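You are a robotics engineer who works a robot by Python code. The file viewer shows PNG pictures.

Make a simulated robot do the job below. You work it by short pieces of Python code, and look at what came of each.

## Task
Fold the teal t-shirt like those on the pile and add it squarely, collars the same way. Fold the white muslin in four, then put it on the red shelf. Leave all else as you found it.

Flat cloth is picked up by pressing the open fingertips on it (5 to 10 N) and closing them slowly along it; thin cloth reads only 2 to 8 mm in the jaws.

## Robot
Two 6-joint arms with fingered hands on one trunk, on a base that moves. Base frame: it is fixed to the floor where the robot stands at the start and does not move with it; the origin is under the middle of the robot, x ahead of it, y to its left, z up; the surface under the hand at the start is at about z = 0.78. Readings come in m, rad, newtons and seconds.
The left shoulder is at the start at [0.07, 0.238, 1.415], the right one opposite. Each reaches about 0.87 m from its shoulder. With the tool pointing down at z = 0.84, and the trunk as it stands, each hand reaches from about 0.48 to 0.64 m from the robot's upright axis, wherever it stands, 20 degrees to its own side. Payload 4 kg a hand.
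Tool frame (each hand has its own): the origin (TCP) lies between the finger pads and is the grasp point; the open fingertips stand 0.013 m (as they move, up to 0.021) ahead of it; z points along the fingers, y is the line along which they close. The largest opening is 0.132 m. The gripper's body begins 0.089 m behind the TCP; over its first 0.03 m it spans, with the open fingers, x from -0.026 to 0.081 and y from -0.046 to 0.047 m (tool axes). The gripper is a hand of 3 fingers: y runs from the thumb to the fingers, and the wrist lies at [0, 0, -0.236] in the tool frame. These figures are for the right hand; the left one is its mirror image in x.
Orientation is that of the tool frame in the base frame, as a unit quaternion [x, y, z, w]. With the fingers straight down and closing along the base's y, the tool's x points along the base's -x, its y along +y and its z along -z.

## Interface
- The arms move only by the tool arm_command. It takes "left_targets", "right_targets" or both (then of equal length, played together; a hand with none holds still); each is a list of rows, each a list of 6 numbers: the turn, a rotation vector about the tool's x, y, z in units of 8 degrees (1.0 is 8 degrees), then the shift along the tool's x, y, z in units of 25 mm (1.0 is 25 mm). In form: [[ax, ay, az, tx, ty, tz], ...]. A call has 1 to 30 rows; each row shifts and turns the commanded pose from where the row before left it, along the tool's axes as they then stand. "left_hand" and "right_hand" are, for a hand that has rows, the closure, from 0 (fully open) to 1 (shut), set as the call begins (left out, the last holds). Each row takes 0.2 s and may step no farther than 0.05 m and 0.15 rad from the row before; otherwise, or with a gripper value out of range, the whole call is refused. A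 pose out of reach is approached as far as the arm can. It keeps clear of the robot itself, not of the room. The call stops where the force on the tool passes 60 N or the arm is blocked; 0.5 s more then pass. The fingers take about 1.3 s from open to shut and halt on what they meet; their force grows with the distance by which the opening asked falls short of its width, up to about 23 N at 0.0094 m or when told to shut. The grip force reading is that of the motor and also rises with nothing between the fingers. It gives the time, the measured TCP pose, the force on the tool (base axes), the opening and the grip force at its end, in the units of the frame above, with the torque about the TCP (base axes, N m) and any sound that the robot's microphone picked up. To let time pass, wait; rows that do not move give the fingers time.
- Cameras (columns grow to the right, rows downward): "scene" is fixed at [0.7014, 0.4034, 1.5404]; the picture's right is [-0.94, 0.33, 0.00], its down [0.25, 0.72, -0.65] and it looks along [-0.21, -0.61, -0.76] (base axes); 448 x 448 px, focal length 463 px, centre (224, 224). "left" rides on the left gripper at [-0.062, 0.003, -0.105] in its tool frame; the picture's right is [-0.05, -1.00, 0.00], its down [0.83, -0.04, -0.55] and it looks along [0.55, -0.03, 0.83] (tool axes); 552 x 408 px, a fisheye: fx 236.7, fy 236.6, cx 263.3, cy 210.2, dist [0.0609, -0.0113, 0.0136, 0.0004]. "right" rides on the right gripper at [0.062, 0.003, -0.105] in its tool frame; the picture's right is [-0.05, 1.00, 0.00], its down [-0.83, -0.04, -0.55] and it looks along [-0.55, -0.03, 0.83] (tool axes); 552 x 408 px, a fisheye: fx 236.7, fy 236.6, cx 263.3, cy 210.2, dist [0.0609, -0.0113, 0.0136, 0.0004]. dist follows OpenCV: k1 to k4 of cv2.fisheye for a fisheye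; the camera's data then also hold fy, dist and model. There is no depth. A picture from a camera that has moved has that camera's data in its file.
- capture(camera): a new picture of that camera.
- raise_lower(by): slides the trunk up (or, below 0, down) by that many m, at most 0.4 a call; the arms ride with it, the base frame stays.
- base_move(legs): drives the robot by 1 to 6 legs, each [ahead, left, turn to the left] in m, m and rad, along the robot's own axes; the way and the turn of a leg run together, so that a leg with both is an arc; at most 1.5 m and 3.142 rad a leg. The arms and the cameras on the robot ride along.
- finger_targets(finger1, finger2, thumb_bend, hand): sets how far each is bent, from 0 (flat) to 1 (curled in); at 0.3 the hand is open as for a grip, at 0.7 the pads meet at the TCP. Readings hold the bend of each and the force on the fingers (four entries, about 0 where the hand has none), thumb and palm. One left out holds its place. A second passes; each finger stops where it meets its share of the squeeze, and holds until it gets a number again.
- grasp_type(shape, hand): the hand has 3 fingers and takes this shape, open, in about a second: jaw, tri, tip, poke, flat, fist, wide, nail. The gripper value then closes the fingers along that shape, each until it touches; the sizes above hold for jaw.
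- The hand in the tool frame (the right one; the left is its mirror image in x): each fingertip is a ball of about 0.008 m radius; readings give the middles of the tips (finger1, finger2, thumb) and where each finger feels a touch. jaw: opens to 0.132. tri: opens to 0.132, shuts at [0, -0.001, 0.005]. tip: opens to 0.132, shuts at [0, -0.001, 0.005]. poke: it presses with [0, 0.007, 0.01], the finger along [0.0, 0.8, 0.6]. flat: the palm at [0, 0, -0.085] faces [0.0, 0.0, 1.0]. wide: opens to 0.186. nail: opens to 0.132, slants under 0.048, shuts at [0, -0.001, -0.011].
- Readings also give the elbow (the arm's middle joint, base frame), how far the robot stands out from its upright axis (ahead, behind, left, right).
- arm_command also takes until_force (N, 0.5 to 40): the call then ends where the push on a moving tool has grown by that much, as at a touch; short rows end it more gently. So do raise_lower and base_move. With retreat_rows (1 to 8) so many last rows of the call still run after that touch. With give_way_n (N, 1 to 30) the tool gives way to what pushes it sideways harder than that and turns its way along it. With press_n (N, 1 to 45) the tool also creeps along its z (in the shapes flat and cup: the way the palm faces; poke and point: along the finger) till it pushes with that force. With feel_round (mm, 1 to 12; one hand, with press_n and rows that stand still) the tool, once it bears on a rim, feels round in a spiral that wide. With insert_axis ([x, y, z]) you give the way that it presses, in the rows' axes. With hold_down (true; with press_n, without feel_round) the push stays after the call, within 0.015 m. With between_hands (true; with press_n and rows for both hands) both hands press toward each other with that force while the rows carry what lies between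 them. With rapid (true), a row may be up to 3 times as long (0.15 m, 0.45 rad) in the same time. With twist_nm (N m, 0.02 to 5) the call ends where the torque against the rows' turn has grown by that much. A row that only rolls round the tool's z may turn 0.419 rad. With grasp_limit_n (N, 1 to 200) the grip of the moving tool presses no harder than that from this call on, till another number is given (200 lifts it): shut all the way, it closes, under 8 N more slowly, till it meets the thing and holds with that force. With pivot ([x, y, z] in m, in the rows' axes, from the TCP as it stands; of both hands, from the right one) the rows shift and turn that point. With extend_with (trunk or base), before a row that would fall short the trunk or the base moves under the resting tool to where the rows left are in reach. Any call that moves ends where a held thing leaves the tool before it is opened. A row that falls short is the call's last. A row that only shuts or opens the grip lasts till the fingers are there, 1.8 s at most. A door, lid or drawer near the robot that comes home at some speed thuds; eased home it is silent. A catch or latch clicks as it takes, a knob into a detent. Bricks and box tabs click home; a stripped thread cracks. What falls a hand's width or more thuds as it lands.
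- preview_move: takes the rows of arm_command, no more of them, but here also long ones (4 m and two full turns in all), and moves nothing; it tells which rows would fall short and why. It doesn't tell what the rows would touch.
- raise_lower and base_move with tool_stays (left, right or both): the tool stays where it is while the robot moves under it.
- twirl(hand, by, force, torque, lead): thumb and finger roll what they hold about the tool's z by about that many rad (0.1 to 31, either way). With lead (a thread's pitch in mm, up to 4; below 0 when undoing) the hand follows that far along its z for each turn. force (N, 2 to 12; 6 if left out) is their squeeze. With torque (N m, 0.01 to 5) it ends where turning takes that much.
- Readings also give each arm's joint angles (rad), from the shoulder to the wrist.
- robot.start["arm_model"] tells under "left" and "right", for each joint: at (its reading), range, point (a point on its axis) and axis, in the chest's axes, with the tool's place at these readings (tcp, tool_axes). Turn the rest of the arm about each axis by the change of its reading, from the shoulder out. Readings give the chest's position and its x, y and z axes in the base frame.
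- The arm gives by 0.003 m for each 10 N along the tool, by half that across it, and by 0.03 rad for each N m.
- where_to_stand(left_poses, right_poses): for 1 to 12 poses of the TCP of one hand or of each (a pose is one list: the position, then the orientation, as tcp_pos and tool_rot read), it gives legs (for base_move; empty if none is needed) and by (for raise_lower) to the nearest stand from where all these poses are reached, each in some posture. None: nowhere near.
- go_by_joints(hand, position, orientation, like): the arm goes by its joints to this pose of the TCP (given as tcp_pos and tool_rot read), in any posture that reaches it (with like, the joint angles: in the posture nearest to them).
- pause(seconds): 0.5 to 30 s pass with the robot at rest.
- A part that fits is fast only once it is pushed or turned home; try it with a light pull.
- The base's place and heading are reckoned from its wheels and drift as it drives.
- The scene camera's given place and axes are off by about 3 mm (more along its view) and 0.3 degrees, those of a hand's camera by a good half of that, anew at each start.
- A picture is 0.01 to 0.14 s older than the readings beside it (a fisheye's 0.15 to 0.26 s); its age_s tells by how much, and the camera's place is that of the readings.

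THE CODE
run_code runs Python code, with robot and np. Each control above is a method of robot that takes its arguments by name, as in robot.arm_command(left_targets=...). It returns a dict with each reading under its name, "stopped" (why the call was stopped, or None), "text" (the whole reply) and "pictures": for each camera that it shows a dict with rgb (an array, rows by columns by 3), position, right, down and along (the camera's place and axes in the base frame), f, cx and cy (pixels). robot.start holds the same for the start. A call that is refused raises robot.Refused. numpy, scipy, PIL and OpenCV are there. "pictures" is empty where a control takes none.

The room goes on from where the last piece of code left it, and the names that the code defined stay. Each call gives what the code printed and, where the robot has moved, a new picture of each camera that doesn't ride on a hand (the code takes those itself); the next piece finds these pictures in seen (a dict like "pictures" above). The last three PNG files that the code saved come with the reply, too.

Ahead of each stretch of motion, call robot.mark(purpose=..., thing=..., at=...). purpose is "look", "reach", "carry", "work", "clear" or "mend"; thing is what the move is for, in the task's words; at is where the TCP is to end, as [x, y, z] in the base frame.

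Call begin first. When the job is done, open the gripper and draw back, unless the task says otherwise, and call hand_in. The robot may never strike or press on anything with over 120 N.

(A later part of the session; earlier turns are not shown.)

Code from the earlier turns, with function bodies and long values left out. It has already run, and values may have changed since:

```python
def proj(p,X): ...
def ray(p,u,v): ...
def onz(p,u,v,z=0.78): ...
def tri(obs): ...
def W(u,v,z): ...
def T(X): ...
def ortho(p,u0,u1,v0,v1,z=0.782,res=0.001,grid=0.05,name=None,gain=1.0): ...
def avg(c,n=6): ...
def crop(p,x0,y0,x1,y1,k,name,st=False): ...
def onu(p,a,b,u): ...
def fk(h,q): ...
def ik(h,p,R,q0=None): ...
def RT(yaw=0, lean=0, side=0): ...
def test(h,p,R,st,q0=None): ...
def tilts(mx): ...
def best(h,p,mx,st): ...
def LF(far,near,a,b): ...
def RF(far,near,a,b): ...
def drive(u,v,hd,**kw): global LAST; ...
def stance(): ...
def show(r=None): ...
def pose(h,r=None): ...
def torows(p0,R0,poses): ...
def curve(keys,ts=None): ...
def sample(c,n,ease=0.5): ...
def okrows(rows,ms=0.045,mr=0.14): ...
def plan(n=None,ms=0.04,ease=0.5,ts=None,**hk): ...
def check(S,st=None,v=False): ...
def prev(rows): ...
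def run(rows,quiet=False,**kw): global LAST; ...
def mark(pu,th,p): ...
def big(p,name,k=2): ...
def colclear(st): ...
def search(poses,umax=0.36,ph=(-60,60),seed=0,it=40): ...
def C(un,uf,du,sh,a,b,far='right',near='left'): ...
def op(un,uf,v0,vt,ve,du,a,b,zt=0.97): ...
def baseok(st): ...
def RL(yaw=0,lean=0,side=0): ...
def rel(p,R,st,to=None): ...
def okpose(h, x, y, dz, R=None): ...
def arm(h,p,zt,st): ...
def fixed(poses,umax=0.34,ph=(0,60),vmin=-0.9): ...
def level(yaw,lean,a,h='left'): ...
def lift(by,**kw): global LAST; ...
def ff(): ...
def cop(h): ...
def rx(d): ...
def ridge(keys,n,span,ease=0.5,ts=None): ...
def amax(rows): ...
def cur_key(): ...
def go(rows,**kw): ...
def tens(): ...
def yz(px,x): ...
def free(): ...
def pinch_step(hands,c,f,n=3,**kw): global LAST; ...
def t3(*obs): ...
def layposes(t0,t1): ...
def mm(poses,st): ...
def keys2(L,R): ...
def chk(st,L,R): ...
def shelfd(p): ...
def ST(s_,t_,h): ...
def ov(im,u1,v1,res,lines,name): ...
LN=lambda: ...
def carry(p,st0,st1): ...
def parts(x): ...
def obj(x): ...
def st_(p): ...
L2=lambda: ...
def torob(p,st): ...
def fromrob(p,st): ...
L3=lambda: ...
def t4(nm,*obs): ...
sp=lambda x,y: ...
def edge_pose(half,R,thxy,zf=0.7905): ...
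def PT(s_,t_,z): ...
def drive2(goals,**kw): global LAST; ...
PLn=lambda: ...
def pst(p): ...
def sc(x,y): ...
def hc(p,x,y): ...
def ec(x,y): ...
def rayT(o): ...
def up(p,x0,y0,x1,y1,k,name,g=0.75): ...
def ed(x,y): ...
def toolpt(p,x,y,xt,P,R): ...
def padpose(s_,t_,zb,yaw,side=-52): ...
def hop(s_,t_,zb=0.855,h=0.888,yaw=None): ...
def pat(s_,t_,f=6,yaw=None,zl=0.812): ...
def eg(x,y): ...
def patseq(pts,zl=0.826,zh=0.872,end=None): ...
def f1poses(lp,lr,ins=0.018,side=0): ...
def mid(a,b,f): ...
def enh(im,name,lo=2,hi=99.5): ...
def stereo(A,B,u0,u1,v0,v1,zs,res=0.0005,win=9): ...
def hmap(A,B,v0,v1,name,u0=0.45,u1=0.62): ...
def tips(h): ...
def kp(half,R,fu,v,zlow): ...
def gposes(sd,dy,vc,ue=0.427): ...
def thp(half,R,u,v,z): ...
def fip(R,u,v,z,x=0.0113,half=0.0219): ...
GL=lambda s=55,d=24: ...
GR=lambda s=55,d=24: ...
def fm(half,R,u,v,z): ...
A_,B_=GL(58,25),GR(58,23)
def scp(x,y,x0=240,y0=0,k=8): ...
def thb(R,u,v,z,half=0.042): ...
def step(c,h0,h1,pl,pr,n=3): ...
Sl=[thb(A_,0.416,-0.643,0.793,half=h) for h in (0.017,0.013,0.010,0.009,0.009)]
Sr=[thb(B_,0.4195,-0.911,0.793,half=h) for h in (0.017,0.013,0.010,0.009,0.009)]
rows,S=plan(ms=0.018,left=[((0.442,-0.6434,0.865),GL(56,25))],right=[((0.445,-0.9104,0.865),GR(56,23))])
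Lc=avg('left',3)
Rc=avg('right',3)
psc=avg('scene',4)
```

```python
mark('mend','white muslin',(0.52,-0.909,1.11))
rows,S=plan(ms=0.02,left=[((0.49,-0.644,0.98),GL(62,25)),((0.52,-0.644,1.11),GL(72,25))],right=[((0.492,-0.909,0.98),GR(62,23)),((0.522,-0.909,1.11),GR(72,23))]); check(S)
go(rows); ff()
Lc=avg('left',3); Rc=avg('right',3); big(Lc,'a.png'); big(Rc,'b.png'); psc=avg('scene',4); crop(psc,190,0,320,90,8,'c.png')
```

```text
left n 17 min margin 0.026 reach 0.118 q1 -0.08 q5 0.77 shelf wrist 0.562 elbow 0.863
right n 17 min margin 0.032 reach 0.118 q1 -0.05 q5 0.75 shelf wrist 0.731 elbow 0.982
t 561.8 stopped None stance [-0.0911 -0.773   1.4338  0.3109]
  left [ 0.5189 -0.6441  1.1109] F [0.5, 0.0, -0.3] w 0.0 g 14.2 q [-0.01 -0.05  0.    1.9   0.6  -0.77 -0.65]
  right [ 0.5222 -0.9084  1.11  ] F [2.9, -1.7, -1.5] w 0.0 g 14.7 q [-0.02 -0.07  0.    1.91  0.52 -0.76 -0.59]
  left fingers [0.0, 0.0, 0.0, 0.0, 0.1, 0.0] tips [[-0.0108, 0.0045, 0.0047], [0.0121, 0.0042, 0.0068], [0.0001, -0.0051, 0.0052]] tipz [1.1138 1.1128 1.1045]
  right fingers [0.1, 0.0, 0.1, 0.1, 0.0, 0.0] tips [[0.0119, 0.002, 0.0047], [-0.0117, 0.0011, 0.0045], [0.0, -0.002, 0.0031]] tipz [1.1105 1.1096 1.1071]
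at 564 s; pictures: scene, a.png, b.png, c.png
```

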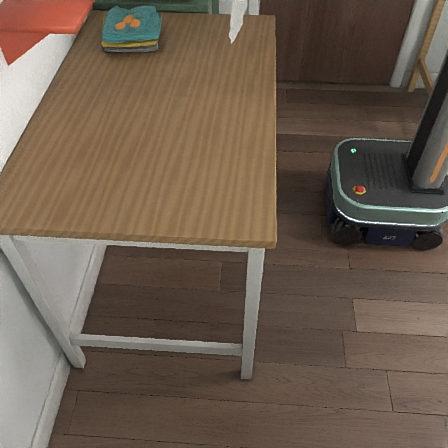

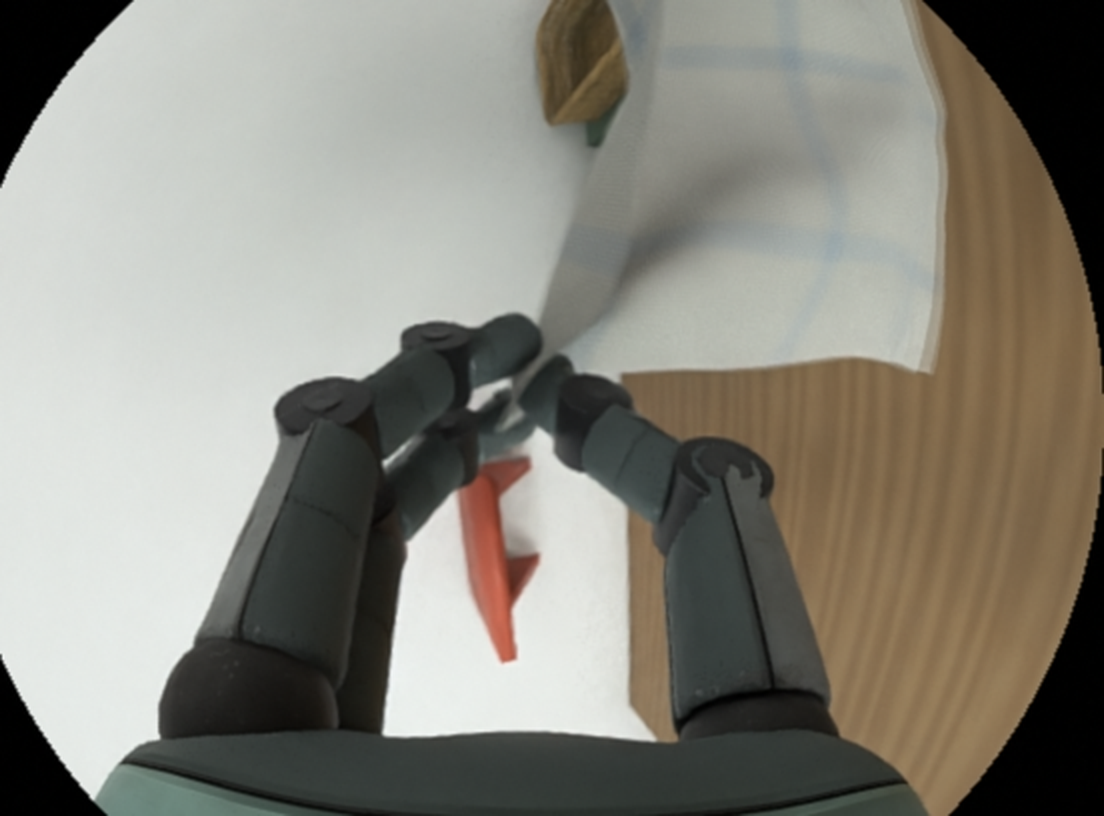

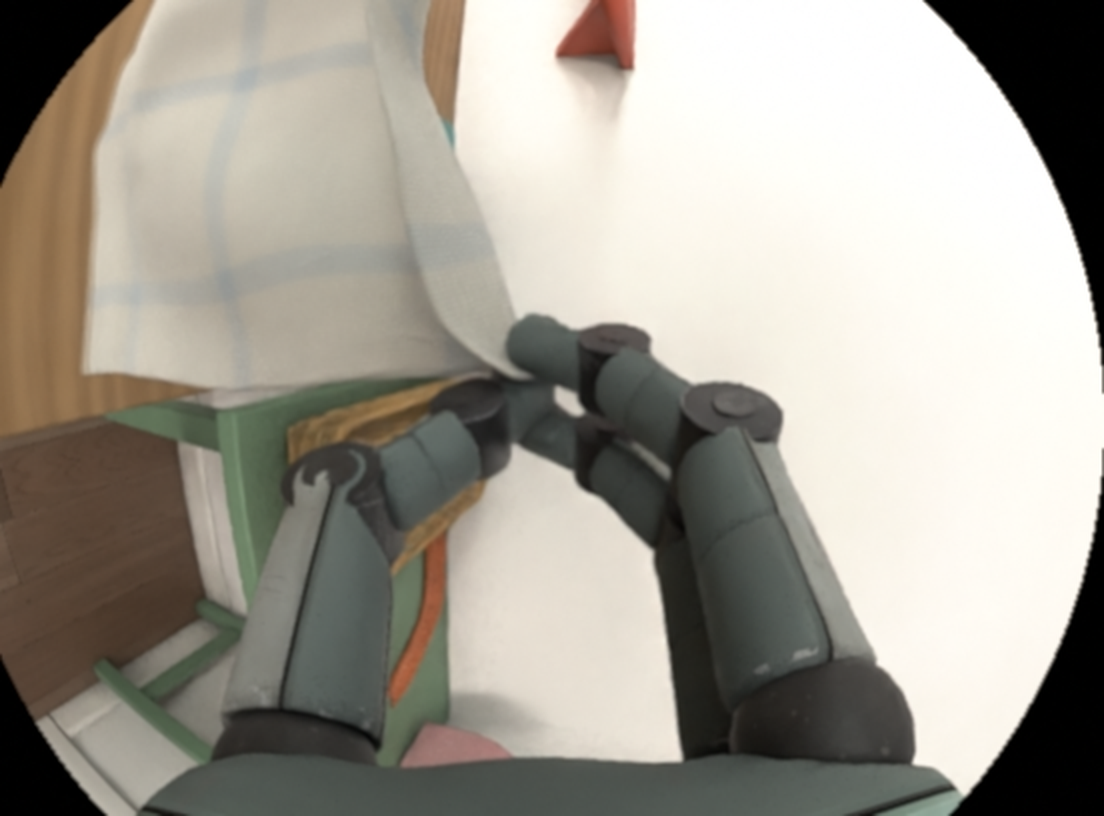

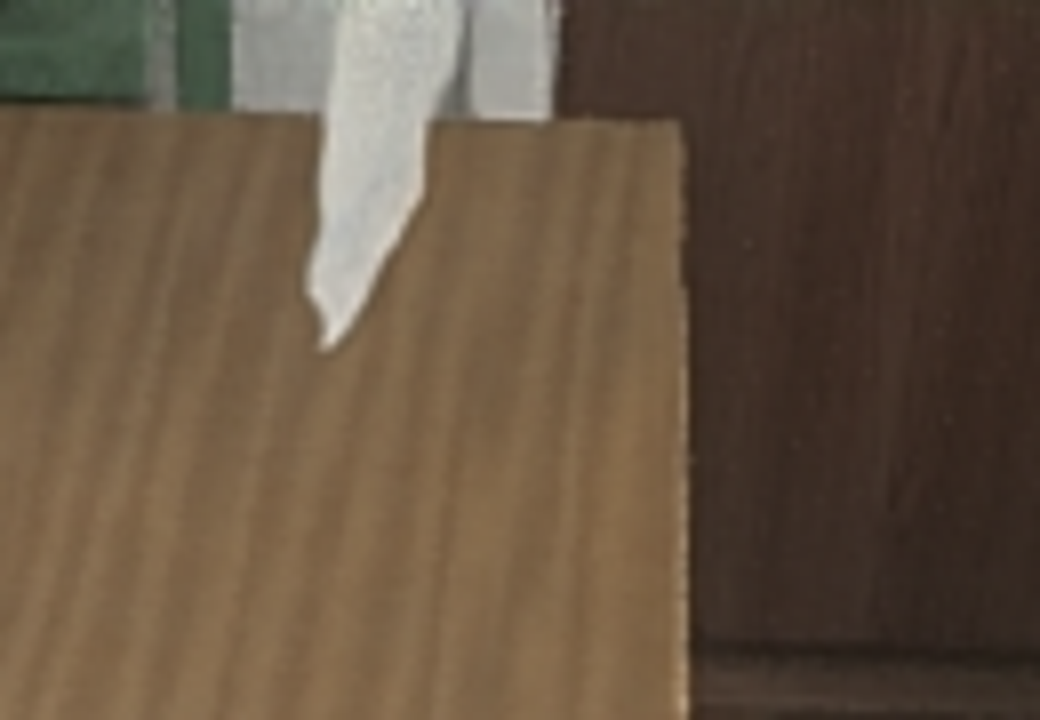

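```python
Lc=avg('left',4); Rc=avg('right',4); psc=avg('scene',4); big(Lc,'a.png'); big(Rc,'b.png'); crop(psc,190,0,320,90,8,'c.png')
X=t3(hc(Lc,933,373),scp(325,352,190,0,8))
print(T(onz(*hc(Rc,85,372),z=X[2])), T(onz(*hc(Rc,97,150),z=X[2])),T(onz(*hc(Lc,943,110),z=X[2])))
for nm,p,xy in (('R stripe at edge',Rc,(420,255)),('R stripe at crest',Rc,(492,245)),('R mid',Rc,(365,10)),('L stripe at edge',Lc,(625,262)),('L stripe at crest',Lc,(565,245))):
    c,d=rayT(hc(p,*xy)); print(nm,[np.round(c+d*(u-c[0])/d[0],3).tolist() for u in (0.49,0.505,0.52,0.535)])
```

```text
[ 0.5477 -0.6287  0.8515] [0.0044 0.0044]
[ 0.5194 -0.9224  0.8515] [ 0.5229 -0.7983  0.8515] [ 0.5233 -0.7804  0.8515]
R stripe at edge [[0.49, -0.878, 1.095], [0.505, -0.876, 1.085], [0.52, -0.874, 1.076], [0.535, -0.872, 1.067]]
R stripe at crest [[0.49, -0.876, 1.11], [0.505, -0.874, 1.104], [0.52, -0.871, 1.098], [0.535, -0.869, 1.091]]
R mid [[0.49, -0.816, 1.072], [0.505, -0.802, 1.059], [0.52, -0.789, 1.046], [0.535, -0.776, 1.033]]
L stripe at edge [[0.49, -0.673, 1.095], [0.505, -0.675, 1.087], [0.52, -0.678, 1.078], [0.535, -0.68, 1.07]]
L stripe at crest [[0.49, -0.677, 1.109], [0.505, -0.68, 1.102], [0.52, -0.683, 1.096], [0.535, -0.686, 1.09]]
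at 564 s; pictures: a.png, b.png, c.png
```

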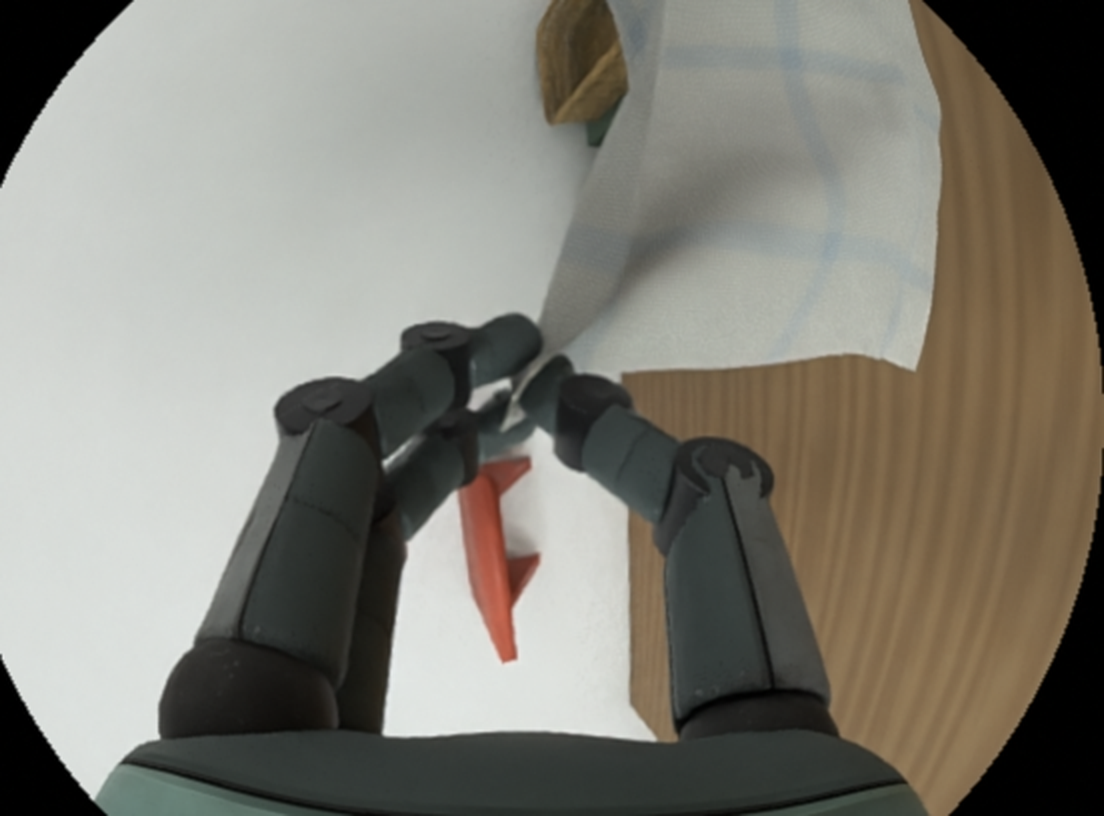

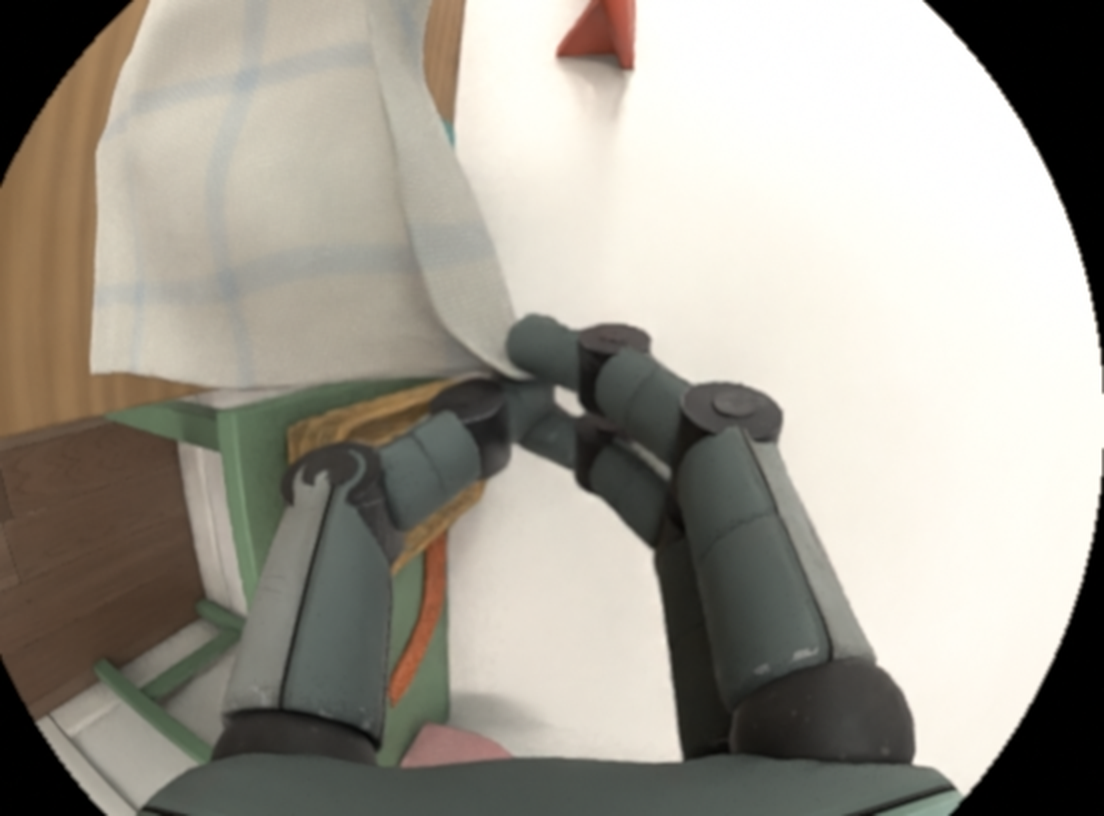

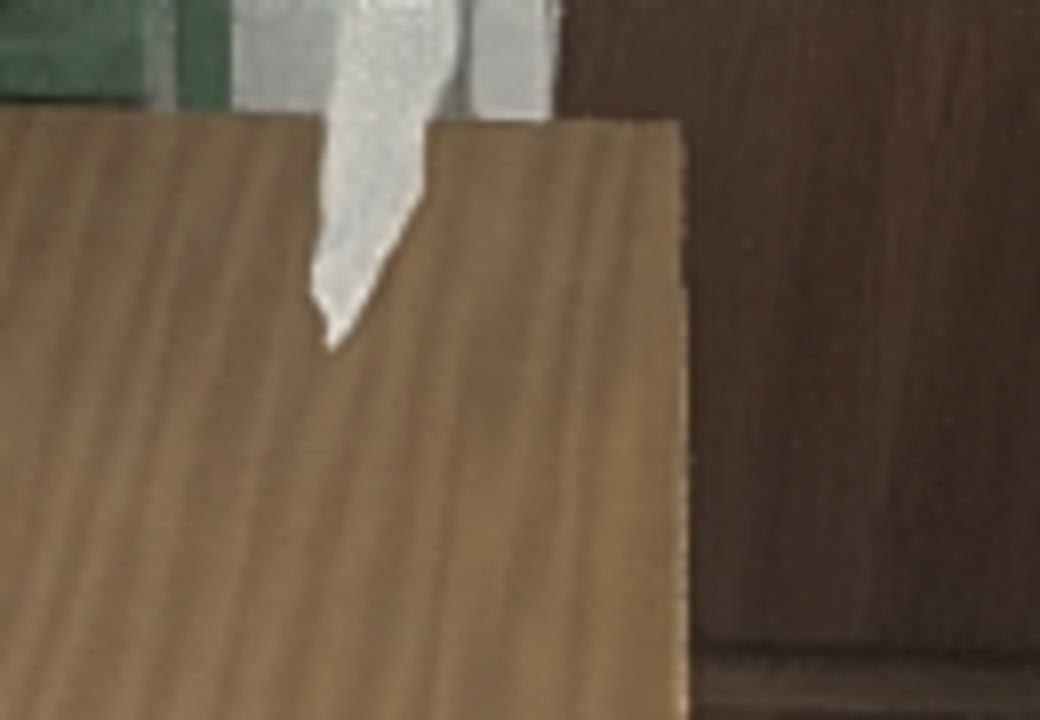

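```python
vl,vr=-0.692,-0.973
drape=[(0.445,1.10,70),(0.465,1.065,68),(0.555,0.98,62),(0.645,0.905,56),(0.60,0.893,52),(0.53,0.85,52),(0.495,0.808,54)]
for ub in (-0.09,-0.06,-0.04):
    st=np.array([ub,-0.832,1.434,0]); print(ub,[round(float(arm('left',np.array([u,vl,z]),GL(s,24)[:,2],st)['m']),3) for u,z,s in drape],baseok(st))
```

```text
-0.09 [0.023, 0.028, 0.052, 0.0, 0.029, 0.048, 0.034] 0.24000000000000005
-0.06 [0.019, 0.024, 0.046, 0.023, 0.051, 0.057, 0.051] 0.21000000000000002
-0.04 [0.017, 0.022, 0.042, 0.038, 0.057, 0.053, 0.061] 0.19
at 564 s; pictures: none, as the robot has not moved
```

```python
mark('carry','white muslin',(0.45,vr,1.10))
drive(-0.047,-0.837,0.3)
rows,S=plan(n=9,left=[((0.45,vl,1.10),GL(68,22))],right=[((0.454,vr,1.10),GR(68,22))]); check(S)
go(rows); ff()
Lc=avg('left',3); Rc=avg('right',3); psc=avg('scene',4); big(Lc,'a.png'); big(Rc,'b.png'); crop(psc,190,0,320,90,8,'c.png')
```

```text
t 565.4 stopped None stance [-0.0433 -0.846   1.4338  0.4255]
  left [ 0.5652 -0.7094  1.1103] F [-0.3, 0.5, -0.4] w 0.0 g 14.2 q [-0.01 -0.05  0.    1.9   0.6  -0.77 -0.65]
  right [ 0.5684 -0.9736  1.1093] F [3.0, -2.2, -1.7] w 0.0 g 14.1 q [-0.02 -0.07  0.    1.91  0.52 -0.76 -0.59]
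left n 9 min margin 0.020 reach 0.223 q1 -0.04 q5 0.80 shelf wrist 0.535 elbow 0.831
right n 9 min margin 0.001 reach 0.225 q1 -0.17 q5 0.82 shelf wrist 0.750 elbow 0.980
t 568.3 stopped None stance [-0.0435 -0.8456  1.4338  0.4255]
  left [ 0.4481 -0.6913  1.1005] F [0.0, -0.6, -0.2] w 0.0 g 13.9 q [-0.37 -0.05  0.    2.24  0.52 -0.8  -0.58]
  right [ 0.4528 -0.9715  1.1008] F [3.0, -1.6, -1.5] w 0.0 g 13.7 q [-0.37 -0.15  0.    2.23  0.48 -0.81 -0.65]
  left fingers [0.0, 0.0, 0.0, 0.0, 0.1, 0.0] tips [[-0.0108, 0.0045, 0.0047], [0.0121, 0.0042, 0.0068], [0.0001, -0.0051, 0.0052]] tipz [1.1029 1.1018 1.0938]
  right fingers [0.0, 0.0, 0.0, 0.0, 0.1, 0.0] tips [[0.0119, 0.002, 0.0047], [-0.0117, 0.0011, 0.0045], [0.0, -0.002, 0.0031]] tipz [1.1009 1.1002 1.0978]
at 569 s; pictures: scene, a.png, b.png, c.png
```

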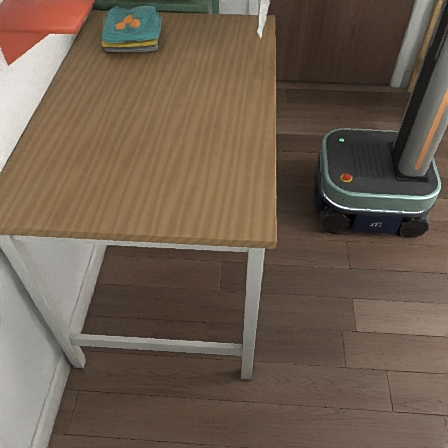

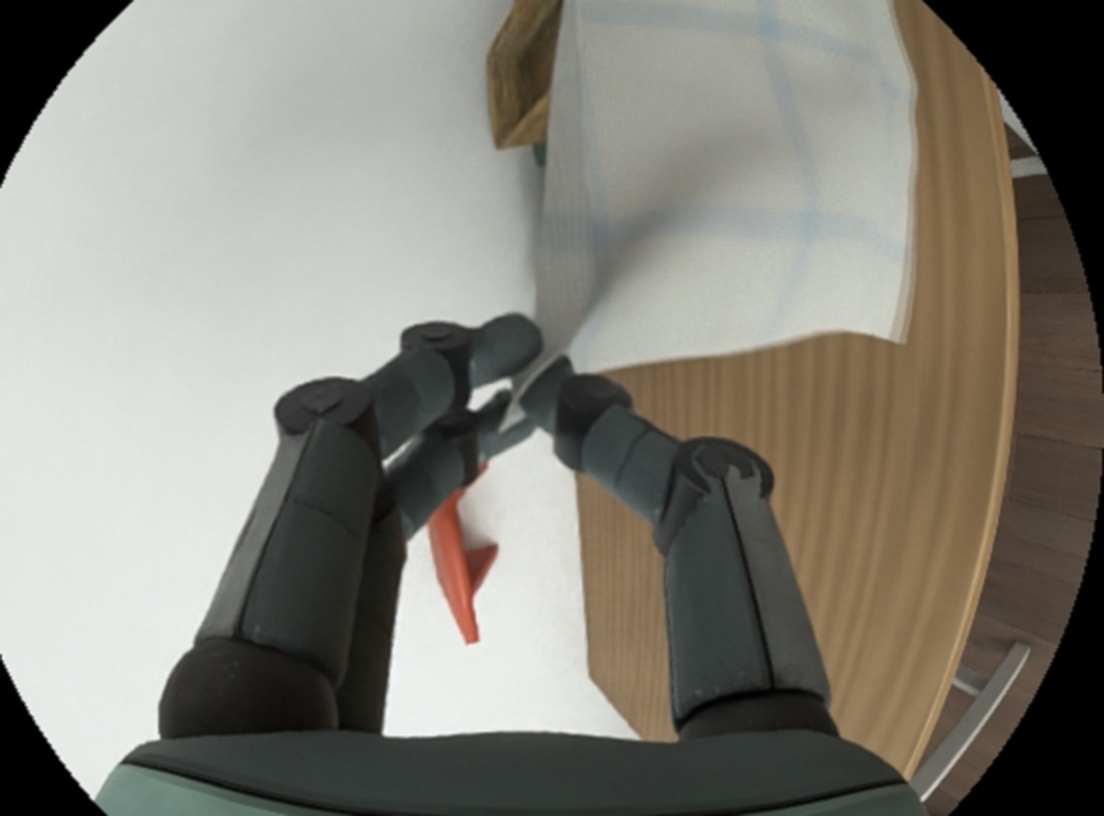

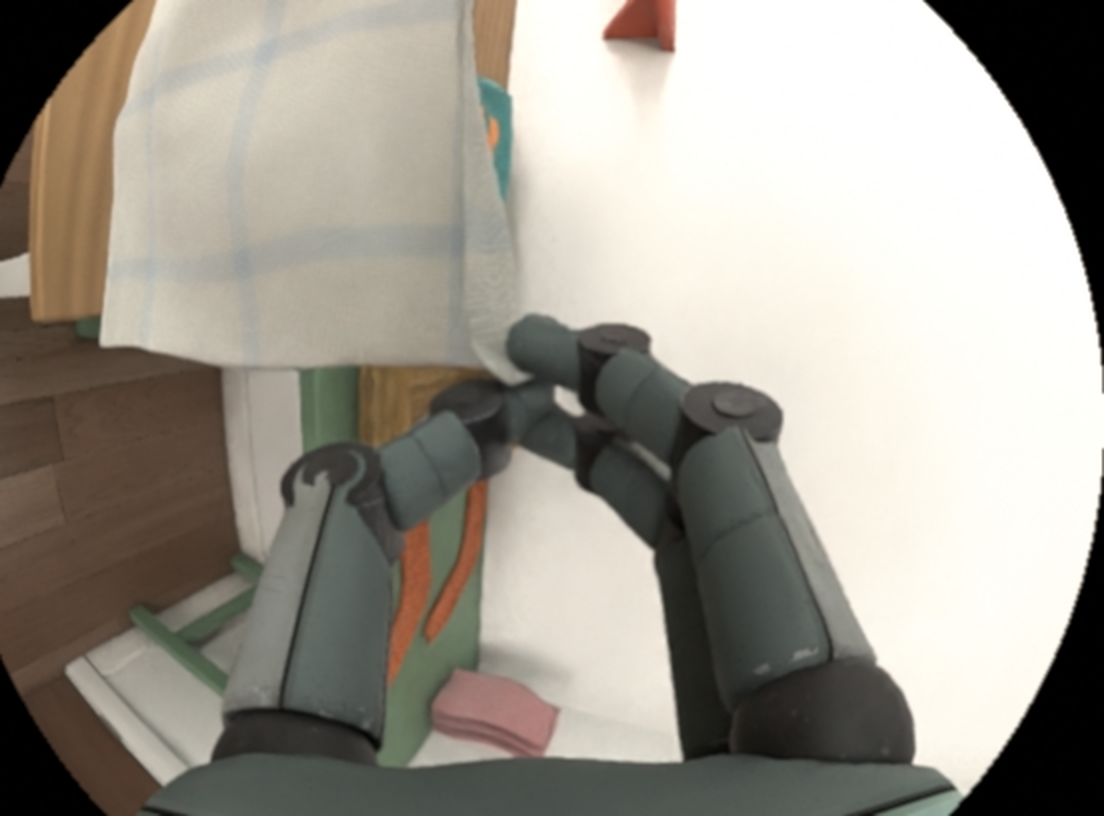

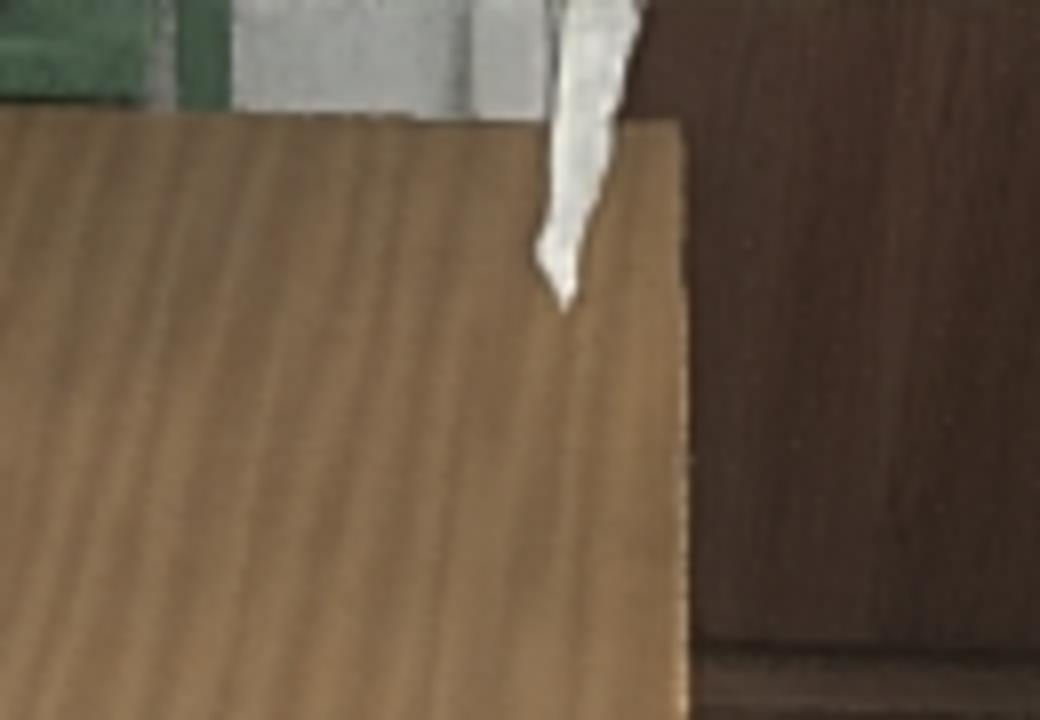

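```python
show()
Lc=avg('left',3); Rc=avg('right',3); psc=avg('scene',4); big(Lc,'a.png'); big(Rc,'b.png')
X=t3(hc(Lc,905,343),scp(565,312,190,0,8))
for z in (0.81,0.825,0.84): print(z,'BL',T(onz(*hc(Lc,905,343),z=z)),'BR',T(onz(*hc(Rc,99,345),z=z)))
print('table corner',T(onz(*hc(Rc,40,322),z=0.78)),T(onz(*hc(Rc,100,319),z=0.78)))
```

```text
t 568.3 stopped None stance [-0.0435 -0.8456  1.4338  0.4255]
  left [ 0.4481 -0.6913  1.1005] F [0.0, -0.6, -0.2] w 0.0 g 13.9 q [-0.37 -0.05  0.    2.24  0.52 -0.8  -0.58]
  right [ 0.4528 -0.9715  1.1008] F [3.0, -1.6, -1.5] w 0.0 g 13.7 q [-0.37 -0.15  0.    2.23  0.48 -0.81 -0.65]
[ 0.4669 -0.6832  0.8449] [0.003 0.003]
0.81 BL [ 0.486  -0.6804  0.81  ] BR [ 0.4575 -0.9807  0.81  ]
0.825 BL [ 0.4792 -0.6818  0.825 ] BR [ 0.4521 -0.9793  0.825 ]
0.84 BL [ 0.4723 -0.6833  0.84  ] BR [ 0.4467 -0.978   0.84  ]
table corner [ 0.4271 -0.9653  0.78  ] [ 0.4695 -0.9656  0.78  ]
at 569 s; pictures: a.png, b.png
```

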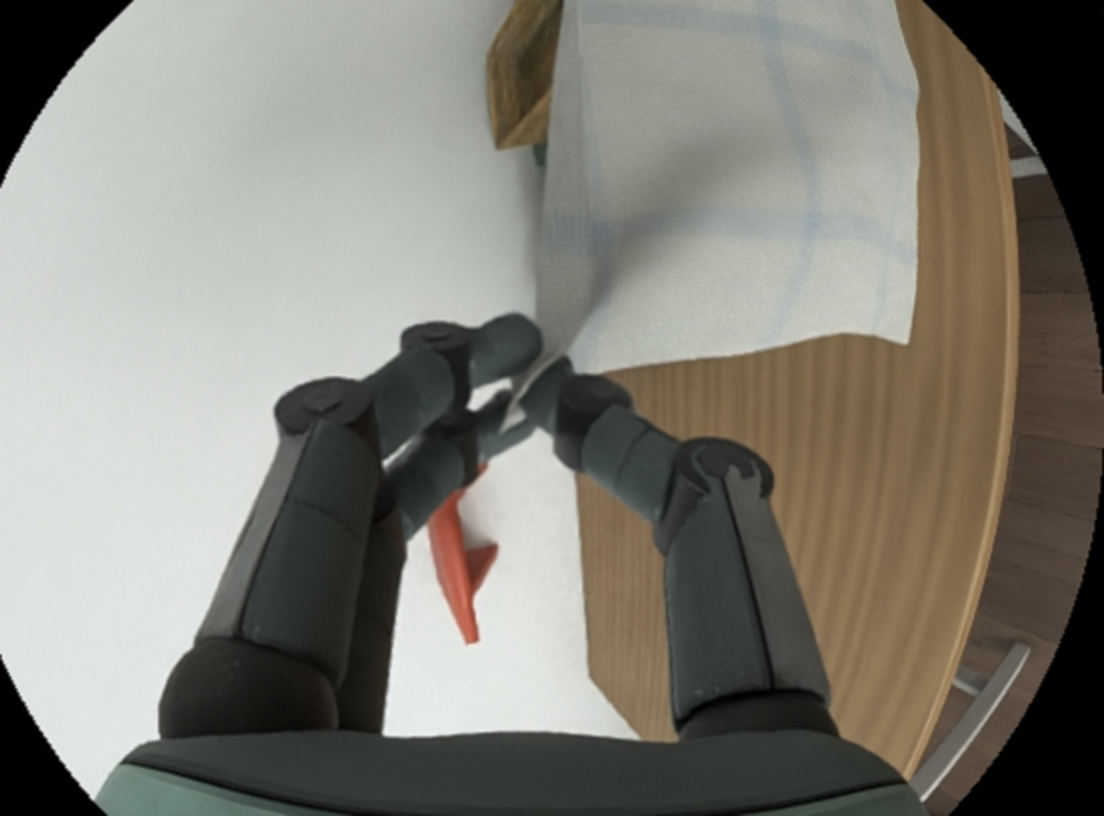

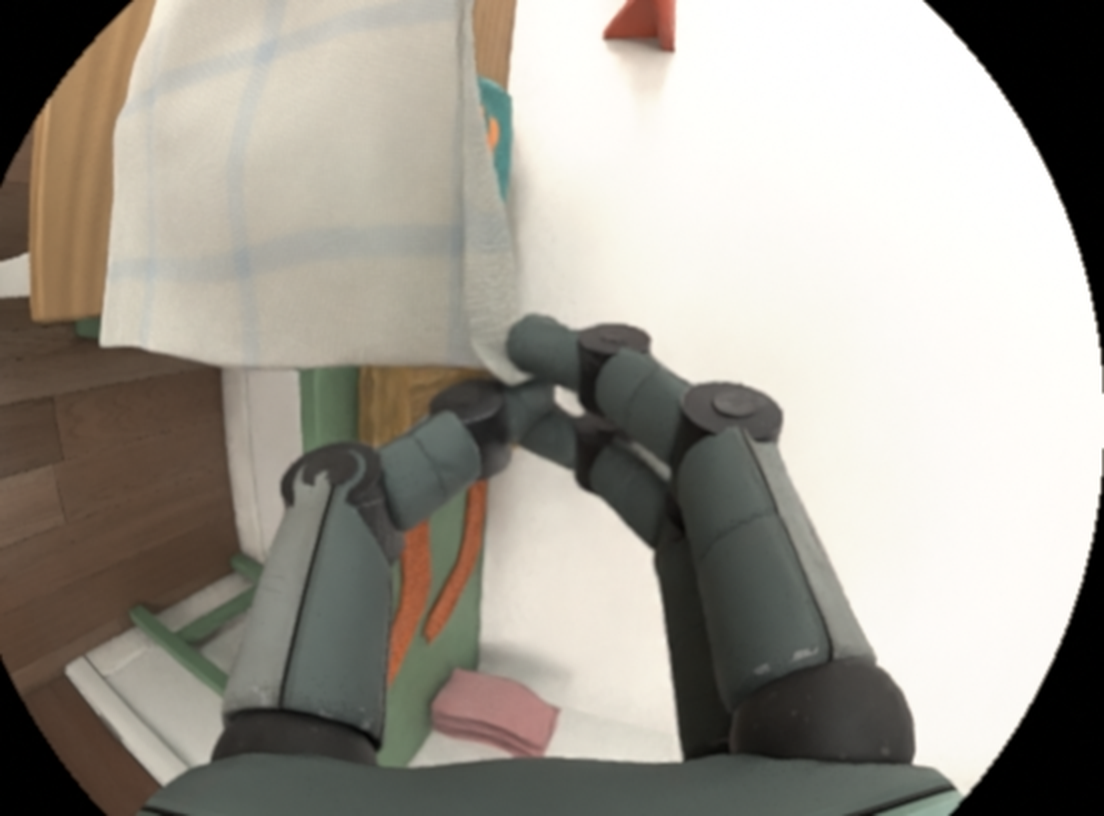

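```python
vl,vr=-0.697,-0.978
mark('work','white muslin',(0.66,vr,0.905))
K=[(0.452,1.07,67),(0.48,1.038,65),(0.565,0.968,60),(0.655,0.903,54)]
rows,S=plan(ms=0.02,left=[((u,vl,z),GL(s,22)) for u,z,s in K],right=[((u+0.005,vr,z),GR(s,23)) for u,z,s in K]); check(S)
go(rows); ff()
Lc=avg('left',3); Rc=avg('right',3); psc=avg('scene',4); big(Lc,'a.png'); big(Rc,'b.png'); crop(psc,190,0,320,90,8,'c.png')
```

```text
left n 20 min margin 0.018 reach 0.037 q1 -0.07 q5 0.78 shelf wrist 0.402 elbow 0.698
right n 20 min margin 0.005 reach 0.034 q1 -0.14 q5 0.79 shelf wrist 0.651 elbow 0.871
t 573.2 stopped None stance [-0.0435 -0.8456  1.4338  0.4255]
  left [ 0.6569 -0.6955  0.9034] F [-0.1, -0.9, -0.1] w 0.0 g 14.0 q [ 0.41 -0.04  0.    0.9   0.62 -0.49 -0.82]
  right [ 0.6594 -0.9805  0.9013] F [3.0, -0.9, -1.2] w 0.0 g 14.1 q [ 0.42 -0.04  0.    0.89  0.61 -0.49 -0.81]
  left fingers [0.1, 0.0, 0.0, 0.0, 0.1, 0.0] tips [[-0.0123, 0.0046, 0.0067], [0.0117, 0.0037, 0.0075], [0.0001, -0.0051, 0.0052]] tipz [0.9032 0.902  0.8962]
  right fingers [0.1, 0.0, 0.0, 0.0, 0.2, 0.1] tips [[0.0119, 0.002, 0.0047], [-0.0117, 0.0011, 0.0045], [0.0, -0.002, 0.0031]] tipz [0.9001 0.8996 0.8979]
at 573 s; pictures: scene, a.png, b.png, c.png
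```

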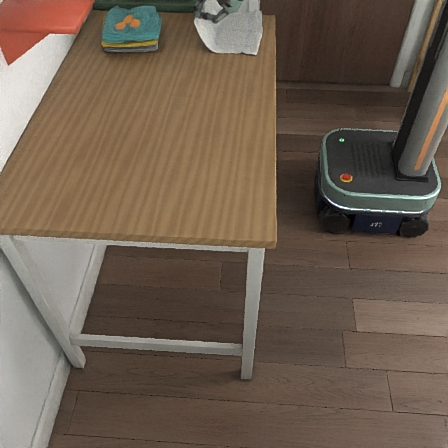

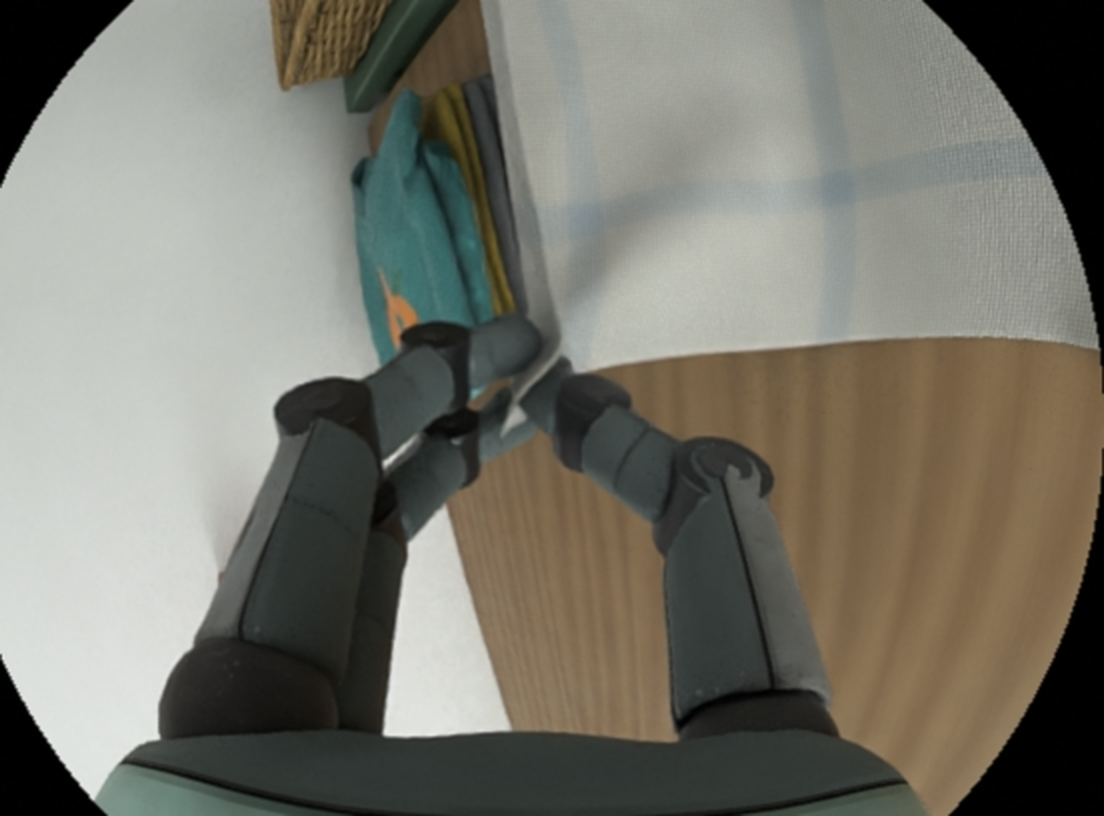

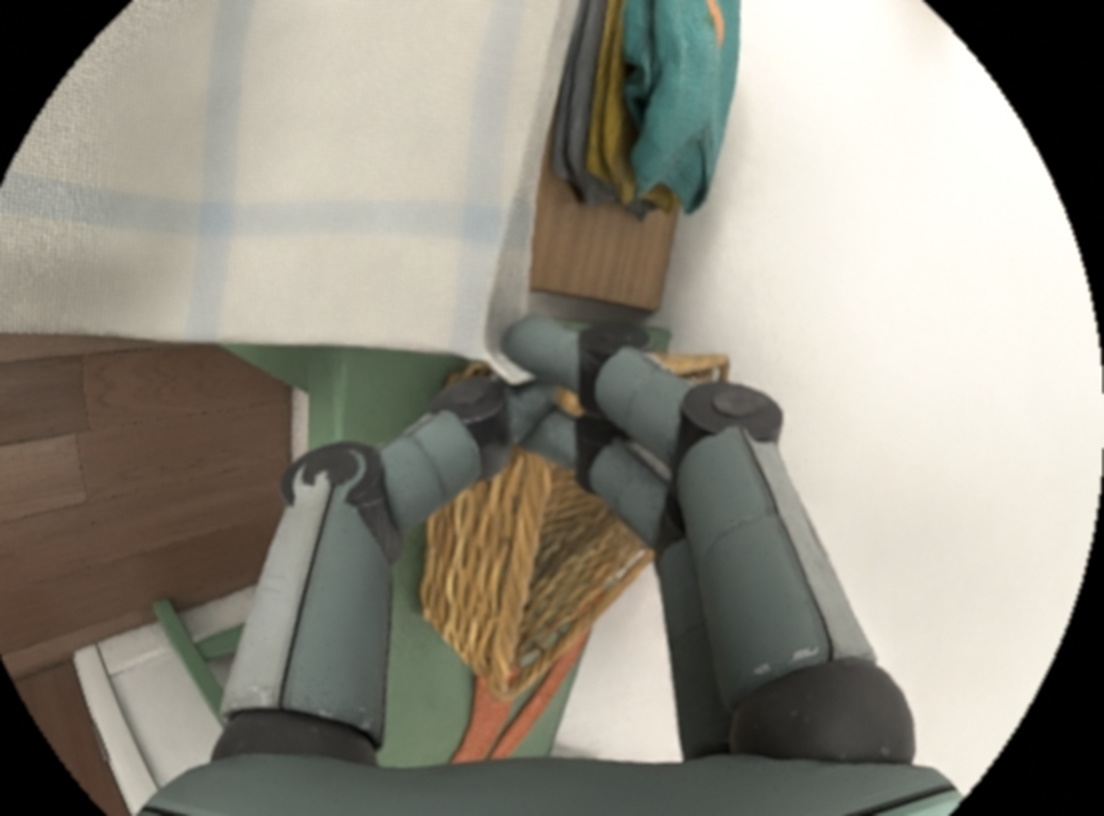

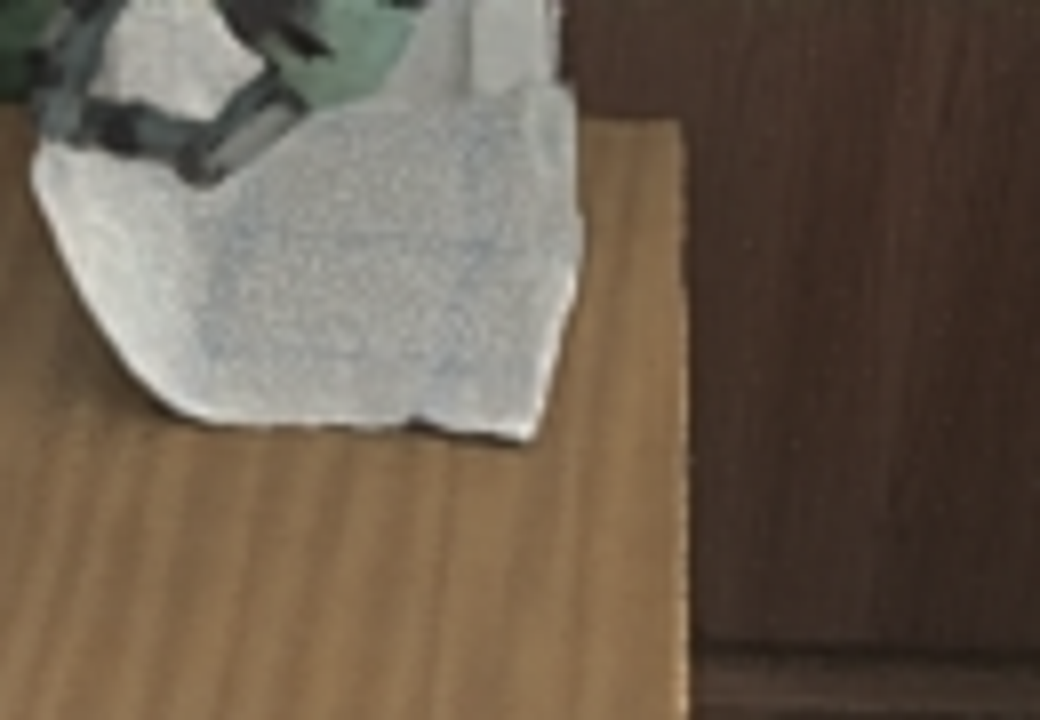

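```python
for xy in ((535,442),(582,250),(572,88)): print(T(onz(*scp(*xy,190,0,8),z=0.783)))
print('scene table edge',T(onz(*scp(688,440,190,0,8),z=0.78)),T(onz(*scp(681,122,190,0,8),z=0.78)))
K=[(0.62,0.904,52),(0.575,0.888,50),(0.535,0.862,50)]
mark('work','white muslin',(0.53,vr,0.862))
rows,S=plan(ms=0.016,left=[((u,vl+0.001,z),GL(s,22)) for u,z,s in K],right=[((u-0.004*(i+1)/3,vr,z),GR(s,25)) for i,(u,z,s) in enumerate(K)]); check(S)
go(rows); ff()
Lc=avg('left',3); Rc=avg('right',3); psc=avg('scene',4); big(Lc,'a.png'); big(Rc,'b.png'); crop(psc,190,0,320,90,8,'c.png')
```

```text
[ 0.4726 -0.6964  0.783 ]
[ 0.4558 -0.8503  0.783 ]
[ 0.4618 -0.9962  0.783 ]
scene table edge [ 0.4127 -0.707   0.78  ] [ 0.4136 -0.9735  0.78  ]
left n 12 min margin 0.033 reach 0.041 q1 -0.06 q5 0.62 shelf wrist 0.406 elbow 0.703
right n 12 min margin 0.032 reach 0.040 q1 -0.06 q5 0.64 shelf wrist 0.655 elbow 0.877
t 576.3 stopped None stance [-0.0435 -0.8456  1.4338  0.4255]
  left [ 0.5343 -0.697   0.8619] F [0.0, -0.3, -0.1] w 0.0 g 13.6 q [ 0.04 -0.07  0.    1.31  0.46 -0.56 -0.71]
  right [ 0.5301 -0.9776  0.862 ] F [2.9, -1.7, -1.2] w 0.0 g 14.3 q [ 0.02 -0.05  0.    1.32  0.52 -0.6  -0.77]
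  left fingers [0.0, 0.0, 0.1, 0.0, 0.1, 0.0] tips [[-0.0123, 0.0046, 0.0067], [0.0117, 0.0037, 0.0075], [0.0001, -0.0051, 0.0052]] tipz [0.8611 0.86   0.8547]
  right fingers [0.1, 0.1, 0.0, 0.0, 0.0, 0.0] tips [[0.0119, 0.002, 0.0047], [-0.0117, 0.0011, 0.0045], [0.0, -0.002, 0.0031]] tipz [0.8605 0.8599 0.8585]
at 577 s; pictures: scene, a.png, b.png, c.png
```

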